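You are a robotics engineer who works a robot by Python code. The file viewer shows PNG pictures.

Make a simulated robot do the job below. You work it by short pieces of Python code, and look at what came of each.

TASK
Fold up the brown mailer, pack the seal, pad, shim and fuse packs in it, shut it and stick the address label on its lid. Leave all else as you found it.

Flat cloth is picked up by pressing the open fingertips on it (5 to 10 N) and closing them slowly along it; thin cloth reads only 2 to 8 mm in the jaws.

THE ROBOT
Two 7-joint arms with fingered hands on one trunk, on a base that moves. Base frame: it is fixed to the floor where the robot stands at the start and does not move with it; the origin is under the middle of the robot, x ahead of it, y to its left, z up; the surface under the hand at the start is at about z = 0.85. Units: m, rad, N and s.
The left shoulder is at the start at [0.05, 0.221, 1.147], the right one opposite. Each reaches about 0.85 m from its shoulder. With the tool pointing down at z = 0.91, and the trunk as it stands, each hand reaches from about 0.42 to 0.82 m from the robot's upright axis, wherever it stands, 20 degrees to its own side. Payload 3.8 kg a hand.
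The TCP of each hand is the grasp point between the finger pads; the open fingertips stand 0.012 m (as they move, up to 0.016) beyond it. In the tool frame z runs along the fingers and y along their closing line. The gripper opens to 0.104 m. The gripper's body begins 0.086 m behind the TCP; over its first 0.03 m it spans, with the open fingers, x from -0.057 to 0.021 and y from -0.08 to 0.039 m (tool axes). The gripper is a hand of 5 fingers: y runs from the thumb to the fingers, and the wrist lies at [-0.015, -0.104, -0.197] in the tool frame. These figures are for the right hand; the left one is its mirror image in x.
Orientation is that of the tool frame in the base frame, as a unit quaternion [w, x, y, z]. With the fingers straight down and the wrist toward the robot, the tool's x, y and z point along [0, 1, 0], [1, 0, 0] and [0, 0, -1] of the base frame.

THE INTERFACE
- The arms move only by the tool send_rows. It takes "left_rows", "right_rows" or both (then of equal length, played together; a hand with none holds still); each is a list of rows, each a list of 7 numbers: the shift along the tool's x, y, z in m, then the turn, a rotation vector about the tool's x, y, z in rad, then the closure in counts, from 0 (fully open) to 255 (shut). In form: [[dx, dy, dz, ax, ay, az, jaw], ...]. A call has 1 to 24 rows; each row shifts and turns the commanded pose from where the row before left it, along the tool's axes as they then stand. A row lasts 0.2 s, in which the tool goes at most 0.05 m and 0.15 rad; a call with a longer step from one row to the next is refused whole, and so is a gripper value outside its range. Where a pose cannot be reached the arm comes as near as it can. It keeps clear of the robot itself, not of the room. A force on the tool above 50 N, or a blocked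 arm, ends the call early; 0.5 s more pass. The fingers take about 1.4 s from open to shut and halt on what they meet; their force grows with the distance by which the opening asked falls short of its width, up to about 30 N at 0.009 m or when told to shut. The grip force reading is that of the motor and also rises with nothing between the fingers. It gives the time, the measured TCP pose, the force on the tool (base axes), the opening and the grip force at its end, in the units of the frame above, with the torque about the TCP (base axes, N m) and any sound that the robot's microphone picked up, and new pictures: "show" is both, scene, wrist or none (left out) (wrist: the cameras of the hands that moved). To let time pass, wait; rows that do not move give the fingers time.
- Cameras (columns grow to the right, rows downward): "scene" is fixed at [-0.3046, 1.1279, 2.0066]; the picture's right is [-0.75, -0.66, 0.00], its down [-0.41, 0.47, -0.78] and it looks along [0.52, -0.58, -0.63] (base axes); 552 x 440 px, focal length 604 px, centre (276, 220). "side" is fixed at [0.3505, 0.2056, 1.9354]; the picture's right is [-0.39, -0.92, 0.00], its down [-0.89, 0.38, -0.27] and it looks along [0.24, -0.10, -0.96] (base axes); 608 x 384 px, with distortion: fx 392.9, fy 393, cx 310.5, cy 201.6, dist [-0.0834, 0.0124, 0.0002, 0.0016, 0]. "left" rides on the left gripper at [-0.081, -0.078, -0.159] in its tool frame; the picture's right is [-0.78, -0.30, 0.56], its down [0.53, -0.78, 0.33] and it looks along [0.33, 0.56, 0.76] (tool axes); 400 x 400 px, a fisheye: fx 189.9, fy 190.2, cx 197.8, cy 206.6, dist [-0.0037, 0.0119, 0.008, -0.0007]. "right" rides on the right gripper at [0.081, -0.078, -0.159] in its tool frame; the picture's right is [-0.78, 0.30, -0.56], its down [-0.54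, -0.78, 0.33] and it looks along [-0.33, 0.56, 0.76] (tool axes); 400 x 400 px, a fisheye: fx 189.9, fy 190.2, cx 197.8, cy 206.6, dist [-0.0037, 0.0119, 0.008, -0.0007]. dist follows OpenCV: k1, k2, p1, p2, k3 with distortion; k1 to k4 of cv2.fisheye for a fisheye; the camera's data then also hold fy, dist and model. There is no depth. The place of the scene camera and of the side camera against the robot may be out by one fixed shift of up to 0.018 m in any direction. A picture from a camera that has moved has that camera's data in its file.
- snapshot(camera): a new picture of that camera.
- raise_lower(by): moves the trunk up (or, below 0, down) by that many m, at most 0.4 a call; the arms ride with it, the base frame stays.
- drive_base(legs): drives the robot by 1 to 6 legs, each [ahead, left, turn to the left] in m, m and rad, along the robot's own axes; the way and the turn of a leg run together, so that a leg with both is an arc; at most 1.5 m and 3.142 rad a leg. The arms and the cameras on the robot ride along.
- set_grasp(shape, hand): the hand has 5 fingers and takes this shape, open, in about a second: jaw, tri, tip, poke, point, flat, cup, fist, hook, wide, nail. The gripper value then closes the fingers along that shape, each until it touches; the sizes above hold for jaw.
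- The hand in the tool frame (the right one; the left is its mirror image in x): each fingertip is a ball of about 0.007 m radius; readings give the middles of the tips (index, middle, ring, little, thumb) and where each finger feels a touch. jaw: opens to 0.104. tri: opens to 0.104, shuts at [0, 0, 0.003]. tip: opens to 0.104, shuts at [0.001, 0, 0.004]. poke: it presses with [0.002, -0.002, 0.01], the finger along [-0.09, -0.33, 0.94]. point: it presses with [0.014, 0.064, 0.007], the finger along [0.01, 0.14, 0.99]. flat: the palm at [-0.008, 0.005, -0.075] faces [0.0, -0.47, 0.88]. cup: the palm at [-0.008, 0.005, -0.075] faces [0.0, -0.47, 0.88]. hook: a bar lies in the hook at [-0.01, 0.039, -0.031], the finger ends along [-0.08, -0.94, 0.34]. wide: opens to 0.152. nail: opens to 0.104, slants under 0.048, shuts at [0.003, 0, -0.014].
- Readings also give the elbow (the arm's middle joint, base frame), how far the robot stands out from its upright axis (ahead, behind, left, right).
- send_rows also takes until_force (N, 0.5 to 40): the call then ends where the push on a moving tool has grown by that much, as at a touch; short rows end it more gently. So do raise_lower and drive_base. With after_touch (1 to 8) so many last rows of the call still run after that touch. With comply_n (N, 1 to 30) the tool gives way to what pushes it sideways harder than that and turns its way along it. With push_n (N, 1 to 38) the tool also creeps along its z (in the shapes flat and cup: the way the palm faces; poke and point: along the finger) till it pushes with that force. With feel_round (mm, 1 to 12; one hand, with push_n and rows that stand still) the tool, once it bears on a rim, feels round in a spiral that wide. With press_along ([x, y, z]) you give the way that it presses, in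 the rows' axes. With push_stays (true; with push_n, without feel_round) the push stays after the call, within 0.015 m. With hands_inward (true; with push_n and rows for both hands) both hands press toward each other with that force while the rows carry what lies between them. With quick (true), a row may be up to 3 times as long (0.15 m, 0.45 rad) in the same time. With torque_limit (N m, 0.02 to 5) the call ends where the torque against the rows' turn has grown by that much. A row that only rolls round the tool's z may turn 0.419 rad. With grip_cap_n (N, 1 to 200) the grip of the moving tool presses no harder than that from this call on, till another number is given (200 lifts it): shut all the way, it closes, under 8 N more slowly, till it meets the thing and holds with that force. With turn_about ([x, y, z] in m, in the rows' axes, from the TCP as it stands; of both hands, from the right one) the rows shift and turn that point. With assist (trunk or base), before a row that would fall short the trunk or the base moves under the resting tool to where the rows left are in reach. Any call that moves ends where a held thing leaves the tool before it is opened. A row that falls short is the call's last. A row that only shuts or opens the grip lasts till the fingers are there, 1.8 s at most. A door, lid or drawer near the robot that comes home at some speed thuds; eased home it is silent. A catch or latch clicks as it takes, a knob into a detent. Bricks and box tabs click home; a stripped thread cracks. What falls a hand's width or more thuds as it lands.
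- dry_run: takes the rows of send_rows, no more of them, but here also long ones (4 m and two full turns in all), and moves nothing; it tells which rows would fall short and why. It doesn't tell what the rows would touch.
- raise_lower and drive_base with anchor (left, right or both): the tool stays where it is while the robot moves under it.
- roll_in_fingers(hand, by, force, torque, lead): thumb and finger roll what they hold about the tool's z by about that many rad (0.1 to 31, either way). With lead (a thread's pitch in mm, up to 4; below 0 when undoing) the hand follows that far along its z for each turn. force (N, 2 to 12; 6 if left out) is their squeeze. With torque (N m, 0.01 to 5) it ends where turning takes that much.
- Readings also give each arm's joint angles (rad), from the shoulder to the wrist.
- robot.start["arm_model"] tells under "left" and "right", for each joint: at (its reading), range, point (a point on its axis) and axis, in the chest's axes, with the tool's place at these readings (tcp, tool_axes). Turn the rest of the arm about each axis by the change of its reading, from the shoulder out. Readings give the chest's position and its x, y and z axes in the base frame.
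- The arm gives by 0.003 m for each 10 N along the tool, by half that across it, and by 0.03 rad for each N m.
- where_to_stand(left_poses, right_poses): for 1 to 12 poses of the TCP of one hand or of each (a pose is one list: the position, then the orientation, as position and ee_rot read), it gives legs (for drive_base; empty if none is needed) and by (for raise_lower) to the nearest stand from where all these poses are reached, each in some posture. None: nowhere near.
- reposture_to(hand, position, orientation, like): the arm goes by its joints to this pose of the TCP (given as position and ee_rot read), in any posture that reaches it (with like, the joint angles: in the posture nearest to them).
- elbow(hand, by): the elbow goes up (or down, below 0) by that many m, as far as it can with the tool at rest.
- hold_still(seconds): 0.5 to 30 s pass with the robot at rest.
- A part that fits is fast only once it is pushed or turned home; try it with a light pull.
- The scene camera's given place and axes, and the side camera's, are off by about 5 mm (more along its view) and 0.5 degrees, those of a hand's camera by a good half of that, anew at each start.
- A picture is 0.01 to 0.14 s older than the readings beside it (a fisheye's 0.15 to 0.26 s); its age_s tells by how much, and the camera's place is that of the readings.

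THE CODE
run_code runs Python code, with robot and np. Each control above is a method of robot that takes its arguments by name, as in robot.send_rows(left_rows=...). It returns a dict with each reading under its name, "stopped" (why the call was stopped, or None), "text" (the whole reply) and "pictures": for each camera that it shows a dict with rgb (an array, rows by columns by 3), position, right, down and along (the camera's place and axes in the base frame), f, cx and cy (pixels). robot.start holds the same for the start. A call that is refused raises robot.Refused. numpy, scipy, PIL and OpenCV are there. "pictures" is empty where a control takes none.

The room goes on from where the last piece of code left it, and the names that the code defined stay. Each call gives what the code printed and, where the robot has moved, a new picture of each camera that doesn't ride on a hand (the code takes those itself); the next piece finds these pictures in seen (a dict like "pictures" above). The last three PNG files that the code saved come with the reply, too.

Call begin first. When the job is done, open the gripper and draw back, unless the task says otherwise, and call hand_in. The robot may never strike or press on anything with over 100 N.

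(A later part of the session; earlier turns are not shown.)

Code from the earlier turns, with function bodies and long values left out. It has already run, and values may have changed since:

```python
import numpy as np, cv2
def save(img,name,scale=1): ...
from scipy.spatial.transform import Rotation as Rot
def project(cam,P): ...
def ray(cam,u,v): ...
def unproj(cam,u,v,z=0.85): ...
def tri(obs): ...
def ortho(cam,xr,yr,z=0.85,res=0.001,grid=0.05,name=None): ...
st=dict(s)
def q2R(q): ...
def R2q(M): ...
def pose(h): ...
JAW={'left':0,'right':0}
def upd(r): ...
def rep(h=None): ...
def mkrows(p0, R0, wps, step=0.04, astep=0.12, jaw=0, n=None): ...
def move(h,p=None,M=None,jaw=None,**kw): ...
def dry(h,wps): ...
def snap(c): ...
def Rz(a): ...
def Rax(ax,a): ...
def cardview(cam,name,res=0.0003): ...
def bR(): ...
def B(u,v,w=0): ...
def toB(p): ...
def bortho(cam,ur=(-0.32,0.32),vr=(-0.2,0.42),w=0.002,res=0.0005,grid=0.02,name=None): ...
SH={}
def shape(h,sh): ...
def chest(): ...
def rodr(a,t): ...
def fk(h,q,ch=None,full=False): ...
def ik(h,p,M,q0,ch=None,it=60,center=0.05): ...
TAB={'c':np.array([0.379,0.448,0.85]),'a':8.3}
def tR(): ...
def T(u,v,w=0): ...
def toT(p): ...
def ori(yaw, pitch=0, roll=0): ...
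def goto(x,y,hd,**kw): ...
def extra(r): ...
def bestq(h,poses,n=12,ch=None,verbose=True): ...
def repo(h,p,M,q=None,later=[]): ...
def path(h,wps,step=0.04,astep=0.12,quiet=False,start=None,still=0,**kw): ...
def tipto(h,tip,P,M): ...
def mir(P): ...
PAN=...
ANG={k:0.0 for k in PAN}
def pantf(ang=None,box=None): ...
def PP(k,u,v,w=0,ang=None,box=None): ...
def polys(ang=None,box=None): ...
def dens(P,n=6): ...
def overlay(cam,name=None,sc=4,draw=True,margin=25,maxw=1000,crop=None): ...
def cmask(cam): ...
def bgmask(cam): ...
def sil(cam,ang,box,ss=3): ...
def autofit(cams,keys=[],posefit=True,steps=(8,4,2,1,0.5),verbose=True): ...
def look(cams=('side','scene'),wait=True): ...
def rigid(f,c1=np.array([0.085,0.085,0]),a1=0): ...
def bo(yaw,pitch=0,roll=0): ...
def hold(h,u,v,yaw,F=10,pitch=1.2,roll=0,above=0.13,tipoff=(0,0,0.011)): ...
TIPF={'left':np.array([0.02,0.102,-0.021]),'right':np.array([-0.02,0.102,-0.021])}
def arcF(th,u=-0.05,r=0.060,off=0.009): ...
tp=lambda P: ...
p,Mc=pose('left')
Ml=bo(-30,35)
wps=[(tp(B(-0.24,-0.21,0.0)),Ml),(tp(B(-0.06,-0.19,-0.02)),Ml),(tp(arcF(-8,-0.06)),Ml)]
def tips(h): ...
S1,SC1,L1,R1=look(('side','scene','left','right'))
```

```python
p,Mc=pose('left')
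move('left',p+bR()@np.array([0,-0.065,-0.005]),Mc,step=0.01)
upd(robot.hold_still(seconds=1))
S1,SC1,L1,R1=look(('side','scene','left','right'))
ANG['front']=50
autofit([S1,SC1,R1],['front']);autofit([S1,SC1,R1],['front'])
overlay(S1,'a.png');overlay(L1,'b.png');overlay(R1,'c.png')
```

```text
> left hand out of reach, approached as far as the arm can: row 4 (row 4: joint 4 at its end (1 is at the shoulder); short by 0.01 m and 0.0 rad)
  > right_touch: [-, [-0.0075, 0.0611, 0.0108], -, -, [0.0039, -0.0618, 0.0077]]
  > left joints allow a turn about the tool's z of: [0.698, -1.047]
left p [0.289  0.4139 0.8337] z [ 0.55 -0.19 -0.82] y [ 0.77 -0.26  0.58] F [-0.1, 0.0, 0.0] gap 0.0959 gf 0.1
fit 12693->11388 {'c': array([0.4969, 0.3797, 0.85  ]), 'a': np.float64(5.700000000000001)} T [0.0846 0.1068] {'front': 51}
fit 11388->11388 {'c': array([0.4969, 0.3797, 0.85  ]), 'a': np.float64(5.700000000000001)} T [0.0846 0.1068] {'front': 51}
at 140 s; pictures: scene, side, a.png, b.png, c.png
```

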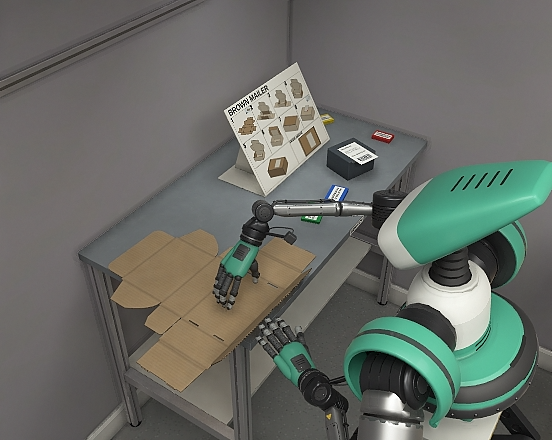

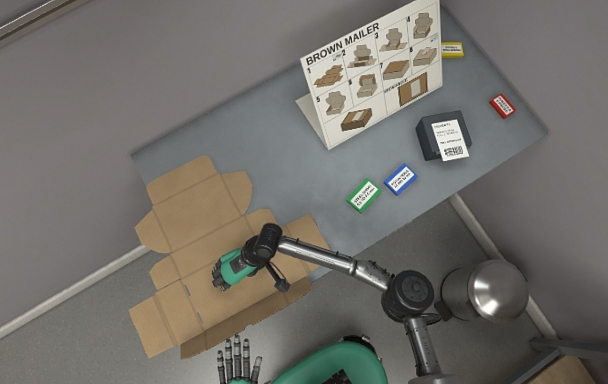

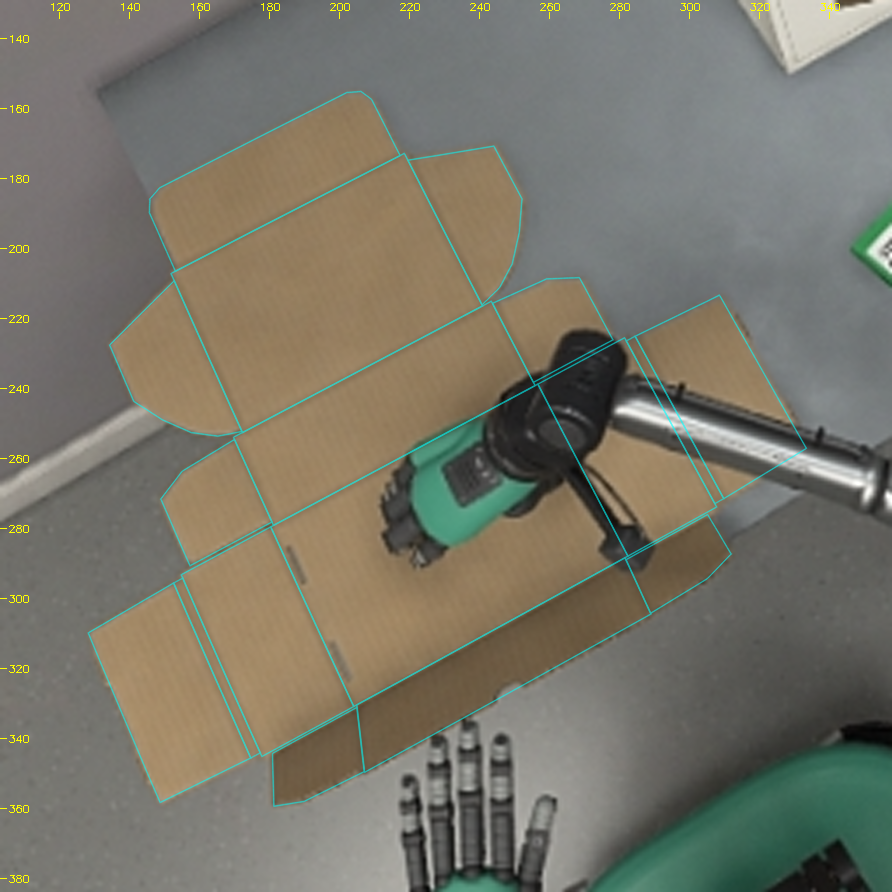

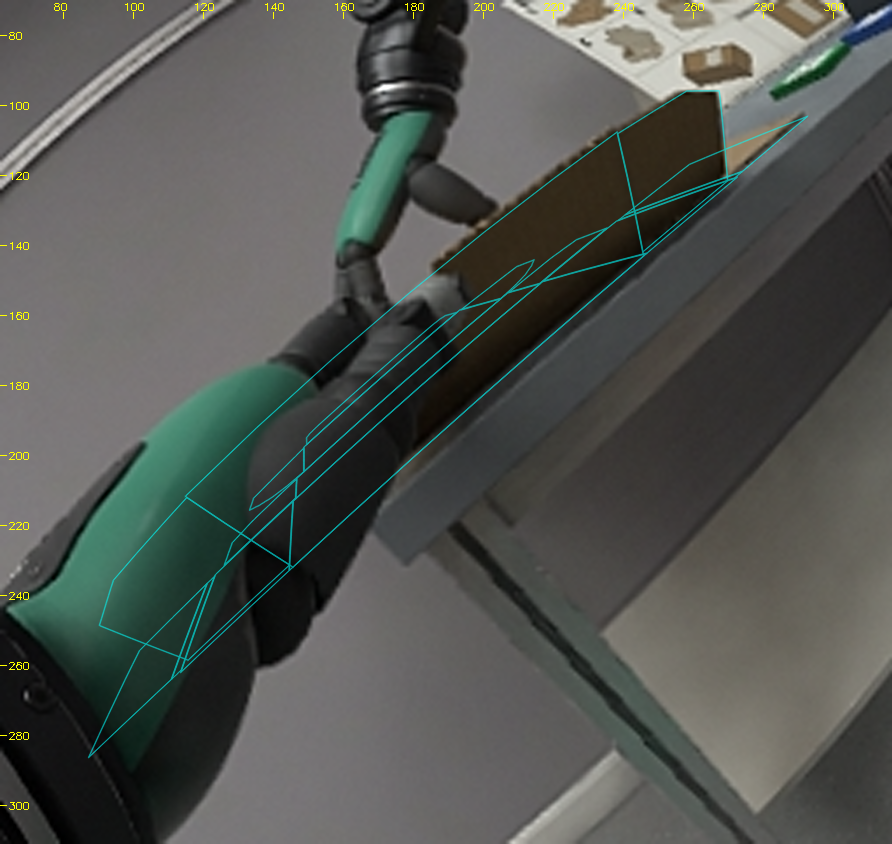

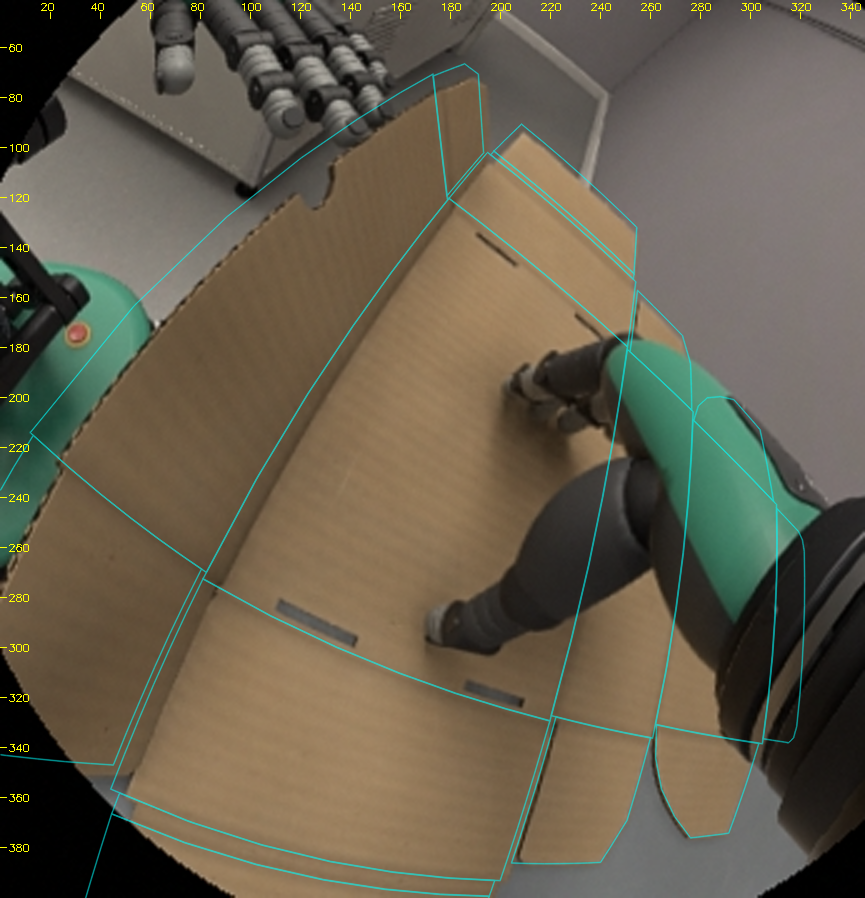

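```python
r=upd(robot.send_rows(right_rows=[[0,0,0,0,0,0,0]]*6,push_n=24,push_stays=True));extra(r);rep('right');print(tips('right'))
Ml=bo(-30,35)
path('left',[(tp(arcF(48,0.0,off=0.014)),Ml),(tp(arcF(48,0.025,off=0.012)),Ml)],step=0.015)
for ths in [(60,70,80,90,100),(108,116)]:
    r=path('left',[(tp(arcF(t,0.025,off=0.008)),Ml) for t in ths],step=0.012,quiet=True,still=3)
    print(ths[-1],bR().T@np.array(st['left_mean force']),r.get('left_touch'),r['stopped'])
ANG['front']=110
S1,SC1,R1=look(('side','scene','right'),wait=False)
print(tips('left'))
path('left',[(tp(arcF(t,0.025,off=0.010)),Ml) for t in (100,85,70)],step=0.012,quiet=True)
autofit([S1,SC1],['front']);overlay(S1,'a.png')
ANG['front']=88
S1,SC1,L1,R1=look(('side','scene','left','right'));autofit([S1,SC1,L1],['front']);overlay(S1,'b.png');overlay(R1,'c.png')
```

```text
> right_touch: [-, [-0.0071, 0.0607, 0.0109], -, -, [0.004, -0.0635, 0.0085]]
  > right joints allow a turn about the tool's z of: [3.491, -0.873]
right p [0.5073 0.3404 0.8621] z [ 0.01  0.03 -1.  ] y [-0.1   1.    0.03] F [0.3, -0.3, 24.3] gap 0.0935 gf 0.1
[[-0.0191  0.0007  0.0109]
 [-0.0194  0.0184  0.0098]
 [-0.0194  0.0352  0.0147]
 [-0.0161  0.0494  0.0328]
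 [ 0.0973  0.0055  0.009 ]]
  > right_touch: [-, [-0.0067, 0.0615, 0.0106], -, -, [0.0046, -0.0627, 0.0077]]
  > left joints allow a turn about the tool's z of: [1.571, -0.698]
left p [0.2997 0.3465 0.8113] z [ 0.53 -0.23 -0.82] y [ 0.75 -0.34  0.58] F [-0.2, 1.0, 0.1] gap 0.0959 gf 0.0
100 [ 0.1479 -3.5523 -1.08  ] [None, None, [0.0367, 0.1055, -0.0242], None, None] None
116 [ 0.8783 -3.585   0.58  ] [None, None, [0.0371, 0.1049, -0.0245], None, None] None
[[ 0.0571 -0.0812  0.0579]
 [ 0.0443 -0.0589  0.0582]
 [ 0.0195 -0.0562  0.0598]
 [-0.0132 -0.0659  0.0552]
 [ 0.0581 -0.1333  0.0522]]
fit 8531->8366 {'c': array([0.4949, 0.3807, 0.85  ]), 'a': np.float64(5.700000000000001)} T [0.0834 0.1049] {'front': 89}
fit 9562->9329 {'c': array([0.4949, 0.3807, 0.85  ]), 'a': np.float64(5.700000000000001)} T [0.0834 0.1049] {'front': 82}
at 160 s; pictures: scene, side, a.png, b.png, c.png
```

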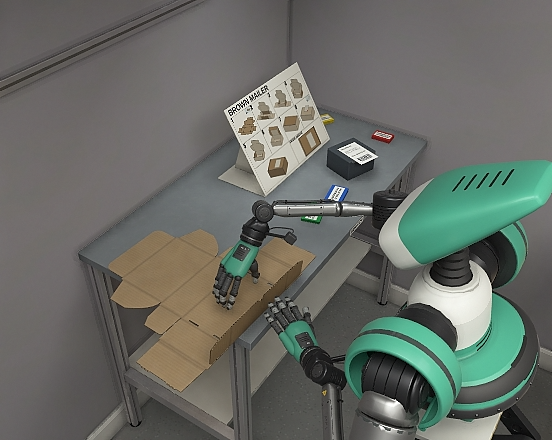

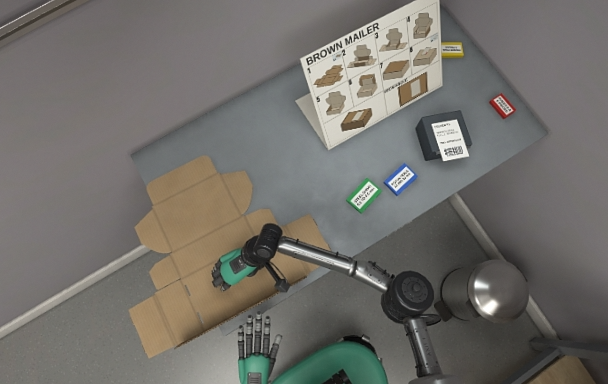

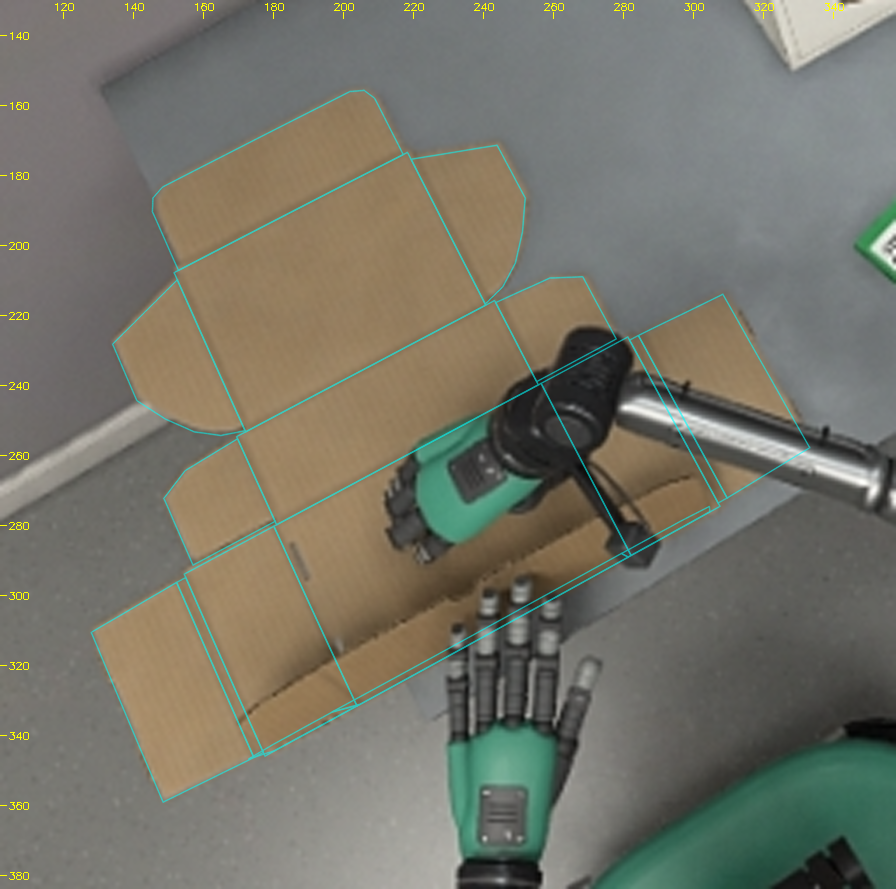

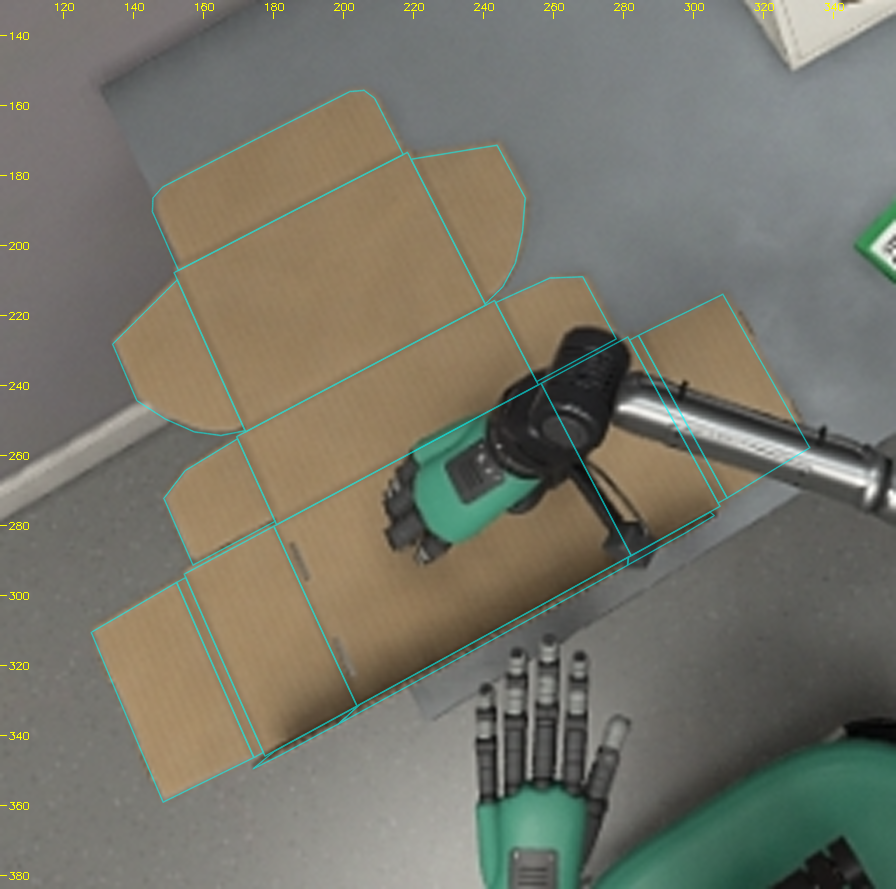

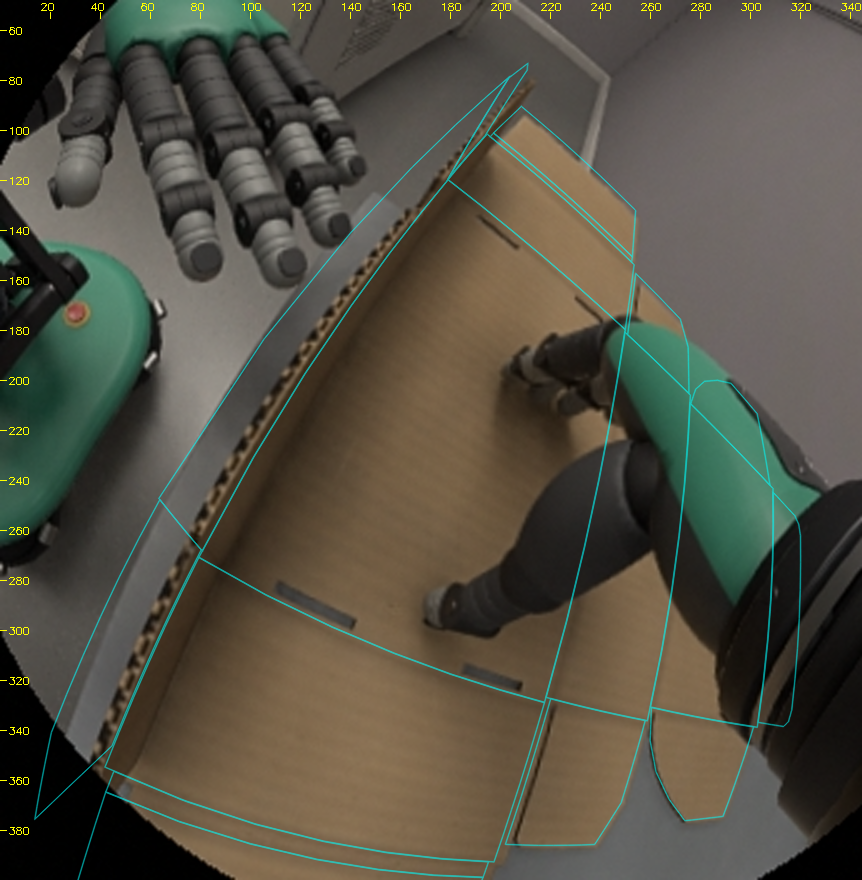

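```python
from scipy.optimize import least_squares
def adj(cam,x):
    c=dict(cam);A=np.array([cam['right'],cam['down'],cam['along']]).T
    c['position']=cam['position']+A@x[:3];A2=A@Rot.from_rotvec(x[3:]).as_matrix()
    c['right'],c['down'],c['along']=A2.T;return c
obs=[((112,-57),(277,585)),((112,-26),(355,625)),((112,26),(465,668)),((112,57),(523,688)),((-112,-57),(478,215)),((-112,-26),(519,248)),((188,79),(517,850)),((118,78),(549,706))]
Pw=np.array([PP('floor',u,v,0.5) for (u,v),_ in obs]);uv=np.array([(X/2.5,42+Y/2.5) for _,(X,Y) in obs])
f=lambda x:np.r_[(project(adj(R1,x),Pw)-uv).ravel()/1.0,x[:3]/0.004,x[3:]/0.008]
o=least_squares(f,np.zeros(6));print(o.x,o.fun.round(1))
CAL={'right':o.x}
_snap=lambda c: robot.snapshot(camera=c)['pictures'][c]
def snap(c):
    p=_snap(c);return adj(p,CAL[c]) if c in CAL else p
R1c=adj(R1,o.x)
def fitang(key,obs,box=None):
    # obs: list of (cam,(u,v) on panel or two ends of an edge, pixel)
    best=[]
    for a in np.arange(-10,190,0.5):
        ang=dict(ANG);ang[key]=a;e=0
        for cam,k,e0,e1,px in obs:
            L_=project(cam,np.linspace(PP(k,*e0,ang=ang),PP(k,*e1,ang=ang),60));e+=np.min(np.linalg.norm(L_-px,axis=1))**2
        best.append((e,a))
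    return min(best)
print(fitang('front',[(R1c,'front',(-116,-155),(116,-155),(X/2.5,42+Y/2.5)) for X,Y in [(250,415),(350,275)]]))
ANG['front']=88
overlay(R1c,'c.png');overlay(SC1,'b.png')
```

```text
[-0.0044 -0.0027 -0.0031 -0.0153  0.0008 -0.0006] [-0.7 -0.5 -0.9 -1.2  1.2  0.2  0.6 -0.2 -0.2  1.  -0.9  0.5 -1.5 -0.2  2.3  1.4 -1.1 -0.7 -0.8 -1.9  0.1 -0.1]
(np.float64(1.8535237489706322), np.float64(82.0))
at 160 s; pictures: c.png, b.png
```

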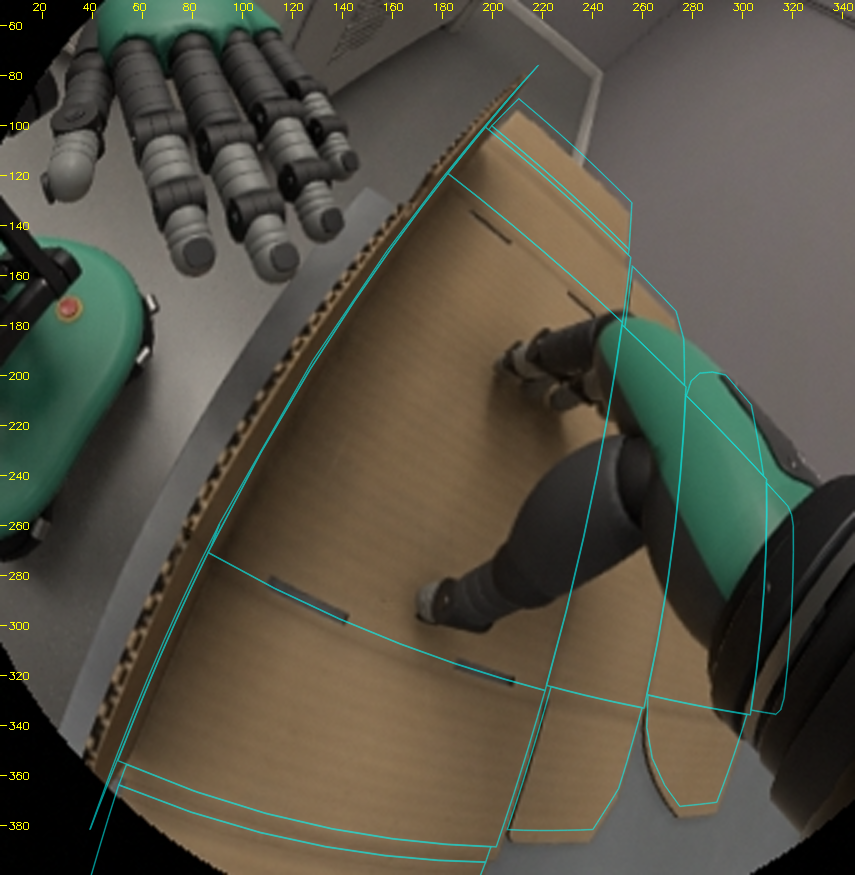

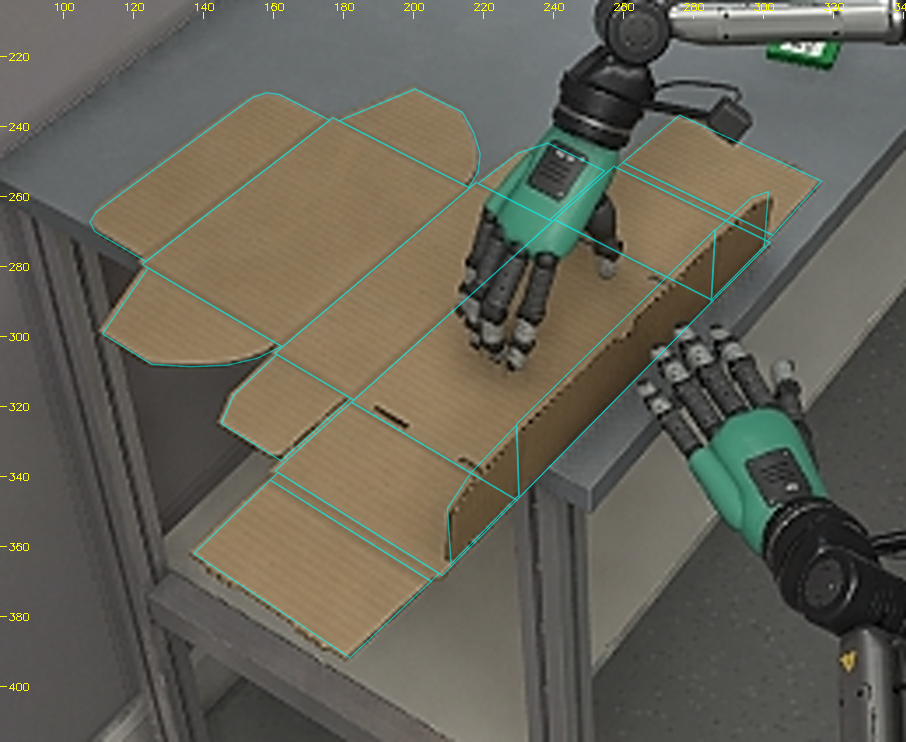

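```python
path('left',[(tp(arcF(t,0.025,off=0.008)),Ml) for t in (85,100,112,121)],step=0.012,quiet=True,still=3)
print(tips('left'))
path('left',[(tp(arcF(t,0.025,off=0.010)),Ml) for t in (100,85,70)],step=0.012,quiet=True)
S1,SC1,L1,R1=look(('side','scene','left','right'));ANG['front']=87;autofit([S1,SC1,L1],['front']);overlay(L1,'b.png');overlay(R1,'c.png')
```

```text
[[ 0.0584 -0.0777  0.0587]
 [ 0.0454 -0.0555  0.0591]
 [ 0.0212 -0.054   0.0595]
 [-0.0121 -0.063   0.0561]
 [ 0.0598 -0.1297  0.0526]]
fit 9482->9471 {'c': array([0.4954, 0.3807, 0.85  ]), 'a': np.float64(5.700000000000001)} T [0.0834 0.1054] {'front': 87}
at 170 s; pictures: scene, side, b.png, c.png
```

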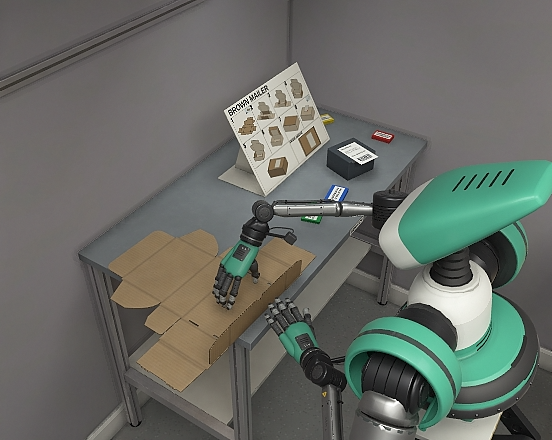

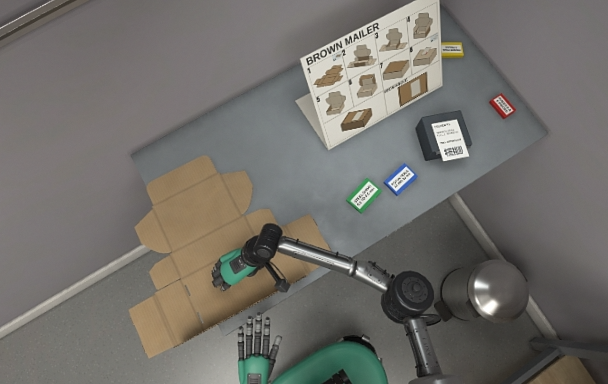

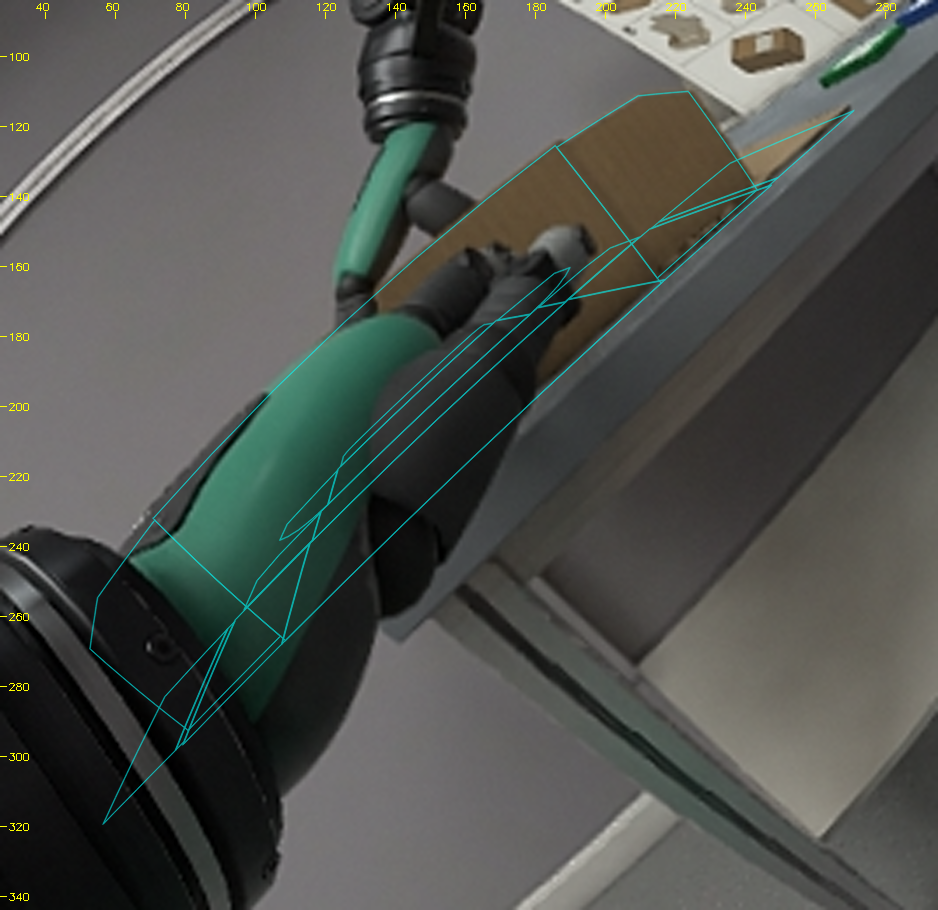

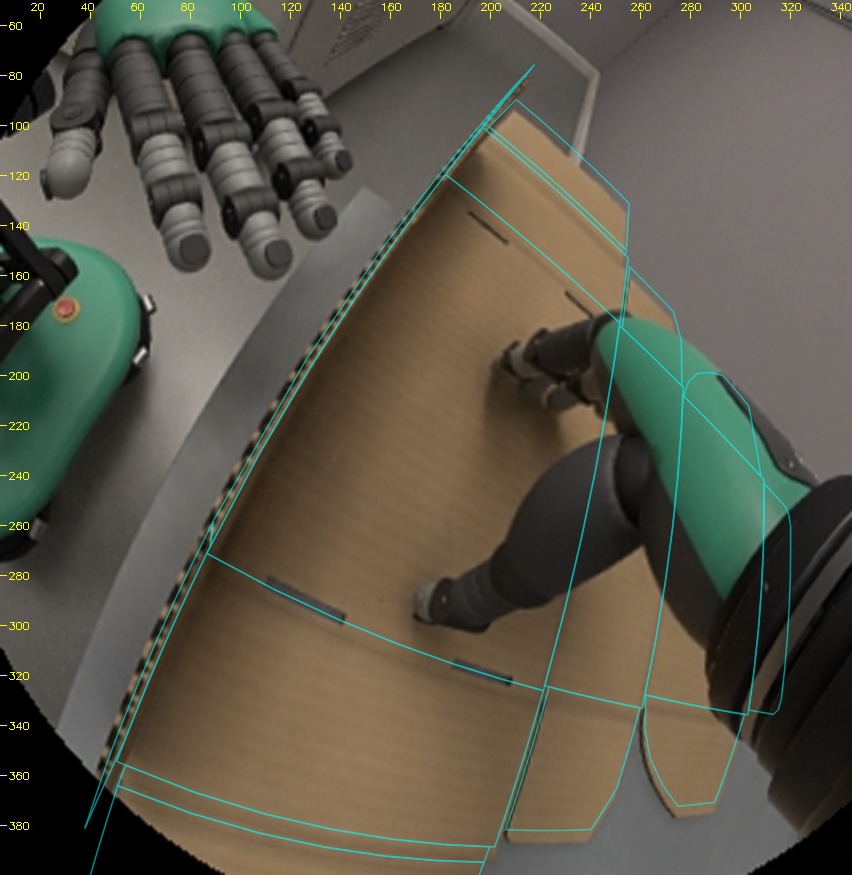

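```python
ANG['front']=86
from matplotlib.path import Path as MPath
```

```text
Traceback (most recent call last):
  File "code33", line 3, in <module>
    from matplotlib.path import Path as MPath
ModuleNotFoundError: No module named 'matplotlib'
at 170 s; pictures: none, as the robot has not moved
```

```python
ANG['front']=86
SHUT=np.array([[-0.006,0.007,0.004],[0.011,0.007,0.004],[0.027,0.008,0],[0.042,0.01,-0.012],[0,-0.008,0.003]])
def shtips(sh,j=0):
    t=SH[sh].copy()
    if j and sh in('jaw','tip','tri','nail'):
        idx={'jaw':[0,1,2,3,4],'tri':[0,1,4],'tip':[0,4],'nail':[0,4]}[sh]
        for i in idx:
            if sh=='jaw': t[i]+=(SHUT[i]-t[i])*j/255
            else: t[i,1]+=(SHUT[i,1]-t[i,1])*j/255
    return t
MCP=np.array([[-0.008,0.024,-0.068],[0.011,0.027,-0.066],[0.029,0.024,-0.069],[0.045,0.018,-0.075]])
def handsph(h,sh,j=0):
    t=shtips(sh,j);S_=[];N=[]
    for i in range(4):
        L_=[0.088,0.095,0.09,0.075][i];d=t[i]-MCP[i];n=np.linalg.norm(d);b=np.sqrt(max((L_/2)**2-(n/2)**2,0))
        perp=np.array([0,d[2],-d[1]]);perp/=np.linalg.norm(perp);mid=(t[i]+MCP[i])/2+perp*b*0.85
        for f in (0,0.33,0.66,1): S_.append([*(MCP[i]+(mid-MCP[i])*f),0.012-0.002*f]);N.append('f%d'%i)
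        for f in (0.25,0.5,0.75): S_.append([*(mid+(t[i]-mid)*f),0.0095-0.002*f]);N.append('f%d'%i)
        S_.append([*t[i],0.0075]);N.append('tip%d'%i)
    tb=np.array([-0.004,-0.03,-0.105]);d=t[4]-tb;n=np.linalg.norm(d);b=np.sqrt(max(0.06**2-(n/2)**2,0))
    perp=np.array([-1.,0,0]) if sh in('flat','hook') else np.array([0,-d[2],d[1]])/np.hypot(d[1],d[2])
    mid=(tb+t[4])/2+perp*min(b,0.025)*(0.3 if sh in('flat','hook') else 1)
    for f in (0,0.33,0.66,1): S_.append([*(tb+(mid-tb)*f),0.018-0.004*f]);N.append('th')
    for f in (0.25,0.5,0.75): S_.append([*(mid+(t[4]-mid)*f),0.013-0.005*f]);N.append('th')
    S_.append([*t[4],0.008]);N.append('tip4')
    for f in (0.2,0.45,0.7,1):
        for x in (0.0,0.02,0.039):
            S_.append([x*(1-0.3*f)+0.004*f,0.025-0.06*f,-0.068-0.06*f,0.017+0.005*f]);N.append('palm')
    for k in (0.03,0.055,0.075): S_.append([0.015,-0.104+k*0.707,-0.197+k*0.707,0.038]);N.append('flange')
    S_.append([0.015,-0.104,-0.197,0.052]);N.append('wrist')
    S_.append([-0.083,-0.083,-0.166,0.024]);N.append('cam');S_.append([-0.05,-0.07,-0.158,0.012]);N.append('cam')
    S_=np.array(S_)
    if h=='right': S_[:,0]*=-1
    return S_,np.array(N)
def worldsph(h,sh,j,p,M,elbow=None):
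    S_,N=handsph(h,sh,j);W=np.c_[S_[:,:3]@M.T+p,S_[:,3]]
    if elbow is not None:
        w=W[N=='wrist'][0,:3];E=np.array([[*(w+(np.array(elbow)-w)*f),0.03 if f<1 else 0.065] for f in (0.2,0.35,0.5,0.65,0.8,1)])
        W=np.r_[W,E];N=np.r_[N,['arm']*6]
    return W,N
def pdist(W,k,tf):
    Rp,tp_=tf[k];Q=(W[:,:3]-tp_)@Rp;poly=np.array(PAN[k][3],float)/1000
    A=poly;Bq=np.roll(poly,-1,0);AB=Bq-A
    t=np.clip(((Q[:,None,:2]-A)*AB).sum(2)/(AB**2).sum(1),0,1)
    de=np.linalg.norm(Q[:,None,:2]-(A+t[...,None]*AB),axis=2).min(1)
    cr=AB[:,0]*(Q[:,None,1]-A[:,1])-AB[:,1]*(Q[:,None,0]-A[:,0]);ins=(cr>=0).all(1)|(cr<=0).all(1)
    de[ins]=0
    return np.hypot(de,Q[:,2])-W[:,3]-0.001
def clear(W,N,ang=None,box=None,other=None,thr=0.008):
    tf=pantf(ang,box);out=[]
    for k in PAN:
        d=pdist(W,k,tf);i=d.argmin()
        if d[i]<thr: out.append('%s-%s %d'%(k,N[i],round(d[i]*1000)))
    Q=(W[:,:3]-TAB['c'])@tR();dd=np.maximum(np.maximum([0,0,-0.9]-Q,Q-[1.2,0.6,0]),0)
    d=np.linalg.norm(dd,axis=1)-W[:,3];i=d.argmin()
    if d[i]<thr: out.append('TABLE-%s %d'%(N[i],round(d[i]*1000)))
    if other is not None:
        W2,N2=other;D=np.linalg.norm(W[:,None,:3]-W2[None,:,:3],axis=2)-W[:,None,3]-W2[None,:,3];i,j=np.unravel_index(D.argmin(),D.shape)
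        if D[i,j]<0.02: out.append('OTHER %s-%s %d'%(N[i],N2[j],round(D[i,j]*1000)))
    return out
def cursph(h): return worldsph(h,st[h+'_shape'],JAW[h],*pose(h),elbow=st[h+'_elbow'])
def chestat(x,y,hd,dz=0):
    c,Mc_=chest();X,Y,H=st['robot x, y, heading'];Rr=Rz(hd-np.degrees(H))
    return Rr@(c-[X,Y,0])+[x,y,dz],Rr@Mc_
def check(h,sh,items,other='cur',ch=None,q=None,thr=0.008):
    # items: (label,p,M,jaw,angdict)
    oh='left' if h=='right' else 'right';oth=cursph(oh) if isinstance(other,str) else other
    q=np.array(st[h+'_joint angles']) if q is None else q
    for lab,p,M,j,a in items:
        q,e,mg,el=ik(h,p,M,q,ch,center=0.02);ang=dict(ANG);ang.update(a)
        print(lab,'ik',('%.2f'%mg) if e<0.003 else 'FAIL %.3f'%e,clear(*worldsph(h,sh,j,p,M,el),ang,None,oth,thr))
def tipv(h,sh,i,j=0):
    t=shtips(sh,j)[i].copy()
    if h=='right': t[0]*=-1
    return t
def onpanel(k,u,v,off,a):
    ang=dict(ANG);ang.update(a);return PP(k,u,v,-off,ang)
def earFL(ph):
    M=bo(-15-80*max(ph,0)/118,20);P=onpanel('eFL',-116-52,-77-27,9,{'eFL':ph})
    return P-M@tipv('left','flat',1),M
check('left','flat',[(ph,*earFL(ph),0,{'eFL':max(ph,0)}) for ph in (-15,0,30,60,90,118)])
```

```text
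-15 ik FAIL 0.035 []
0 ik FAIL 0.007 ['eFL-tip1 0']
30 ik 0.29 ['eFL-tip1 0']
60 ik 0.03 ['eFL-tip1 1']
90 ik FAIL 0.129 ['eFL-tip1 1']
118 ik FAIL 0.209 ['eFL-tip1 1']
at 170 s; pictures: none, as the robot has not moved
```

```python
def earFL(ph,y0=-35,y1=-95,pit=20):
    M=bo(y0+(y1-y0)*max(ph,0)/118,pit);P=onpanel('eFL',-116-48,-77-27,9,{'eFL':ph})
    return P-M@tipv('left','flat',1),M
its=[(ph,*earFL(ph),0,{'eFL':max(ph,0)}) for ph in (-15,0,15,30,45,60,75,90,105,118)]
q=bestq('left',[(i[1],i[2]) for i in its])
check('left','flat',its,q=q)
p,Mc=pose('left')
print(dry('left',[(its[0][1]+[0.0,-0.1,0.03],its[0][2])]+[(i[1],i[2]) for i in its]))
print(st['left_joint angles'])
```

```text
bestq (np.float64(-0.17215362591757088), np.float64(4.557871486548442e-16), array([-0.5687,  0.8116,  0.3146,  2.3411,  1.2083, -0.6759, -0.4781]), array([-0.1682,  0.7116,  0.979 ]))
-15 ik 0.17 []
0 ik 0.21 ['eFL-tip2 -4']
15 ik 0.35 ['eFL-tip2 -1']
30 ik 0.50 ['eFL-tip1 1']
45 ik 0.65 ['eFL-tip1 0']
60 ik 0.78 ['eFL-tip1 1']
75 ik 0.67 ['eFL-tip1 1']
90 ik 0.58 ['eFL-tip1 1']
105 ik 0.49 ['eFL-tip1 0']
118 ik 0.42 ['eFL-tip1 1']
left hand would fall short: row 1 (row 1: joint 4 at its end (1 is at the shoulder); short by 0.049 m and 0.105 rad; another posture of the arm reaches the last pose; with assist the robot looks for a place from which the rows are in reach)
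left fingertips at the last pose, as now bent (base frame): [[0.431, 0.487, 0.885], [0.453, 0.476, 0.882], [0.476, 0.485, 0.884], [0.498, 0.51, 0.888], [0.403, 0.531, 0.892]]
[-0.04, 0.737, -0.747, 2.382, -0.384, -0.62, 0.808]
at 172 s; pictures: scene, side
```

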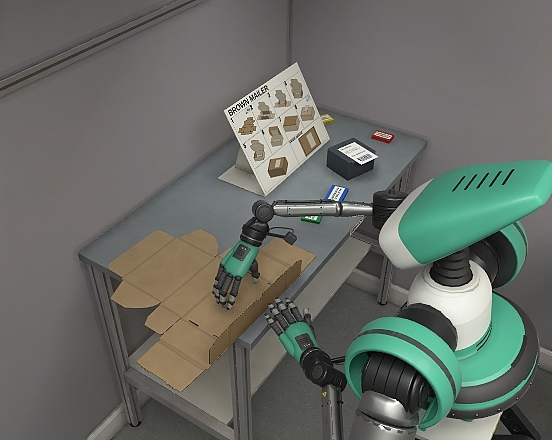

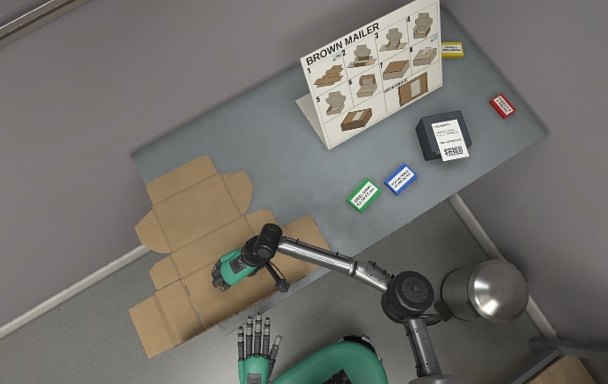

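```python
def at(h,sh,i,P,M,j=0): return (np.array(P)-M@tipv(h,sh,i,j),M)
w0=[at('left','flat',1,B(-0.03,-0.115,0.07),bo(-50,25)),at('left','flat',1,B(-0.15,-0.115,0.05),bo(-50,20))]
wps=w0+[(i[1],i[2]) for i in its]
print(dry('left',wps))
check('left','flat',[(i,*w,0,{}) for i,w in enumerate(w0)])
```

```text
every row is in reach
left fingertips at the last pose, as now bent (base frame): [[0.431, 0.487, 0.885], [0.453, 0.476, 0.882], [0.476, 0.485, 0.884], [0.498, 0.51, 0.888], [0.403, 0.531, 0.892]]
0 ik 0.12 []
1 ik 0.28 []
at 174 s; pictures: scene, side
```

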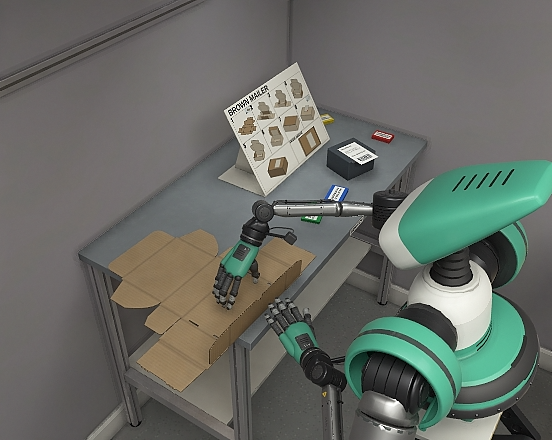

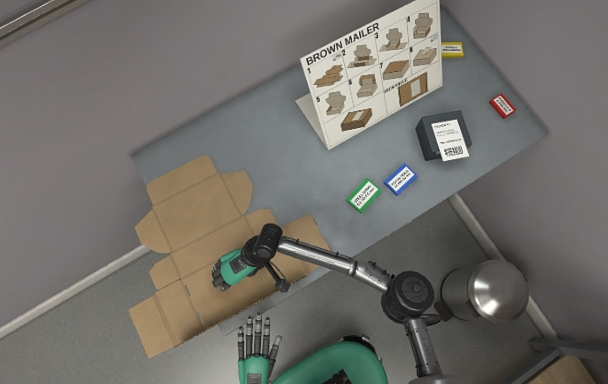

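```python
def Fb(h): return (bR().T@np.array(st.get(h+'_mean force',st[h+'_contact_force']))).round(1)
path('left',w0+[earFL(-15)],step=0.025,quiet=True)
for phs in [(0,15,30,45,60),(75,90,105,116)]:
    r=path('left',[earFL(t) for t in phs],step=0.015,astep=0.08,quiet=True,still=3)
    print(phs[-1],Fb('left'),r.get('left_touch'),r['stopped'])
S2=snap('side');print(tips('left'))
p,Mc=pose('left')
path('left',[(p+bR()@np.array([-0.06,0,0.0]),Mc),(p+bR()@np.array([-0.09,0,0.04]),Mc)],step=0.015,quiet=True)
ANG['eFL']=116;overlay(S2,'a.png')
ANG['eFL']=87
S1,SC1,L1,R1=look(('side','scene','left','right'));autofit([S1,SC1]);overlay(L1,'b.png');overlay(R1,'c.png')
```

```text
60 [-1.  -0.4 -0.4] [None, [0.0148, 0.1139, -0.0185], None, None, None] None
116 [-1.2  0.7  0.2] [None, [0.0061, 0.1133, -0.0173], None, None, None] None
[[-0.1157 -0.0518  0.0353]
 [-0.1029 -0.0303  0.0317]
 [-0.1102 -0.0072  0.0334]
 [-0.1329  0.0181  0.038 ]
 [-0.162  -0.0756  0.0412]]
fit 8938->8905 {'c': array([0.4949, 0.3802, 0.85  ]), 'a': np.float64(5.700000000000001)} T [0.0839 0.1049] {'front': 86, 'eFL': 87}
at 193 s; pictures: scene, side, a.png, b.png, c.png
```

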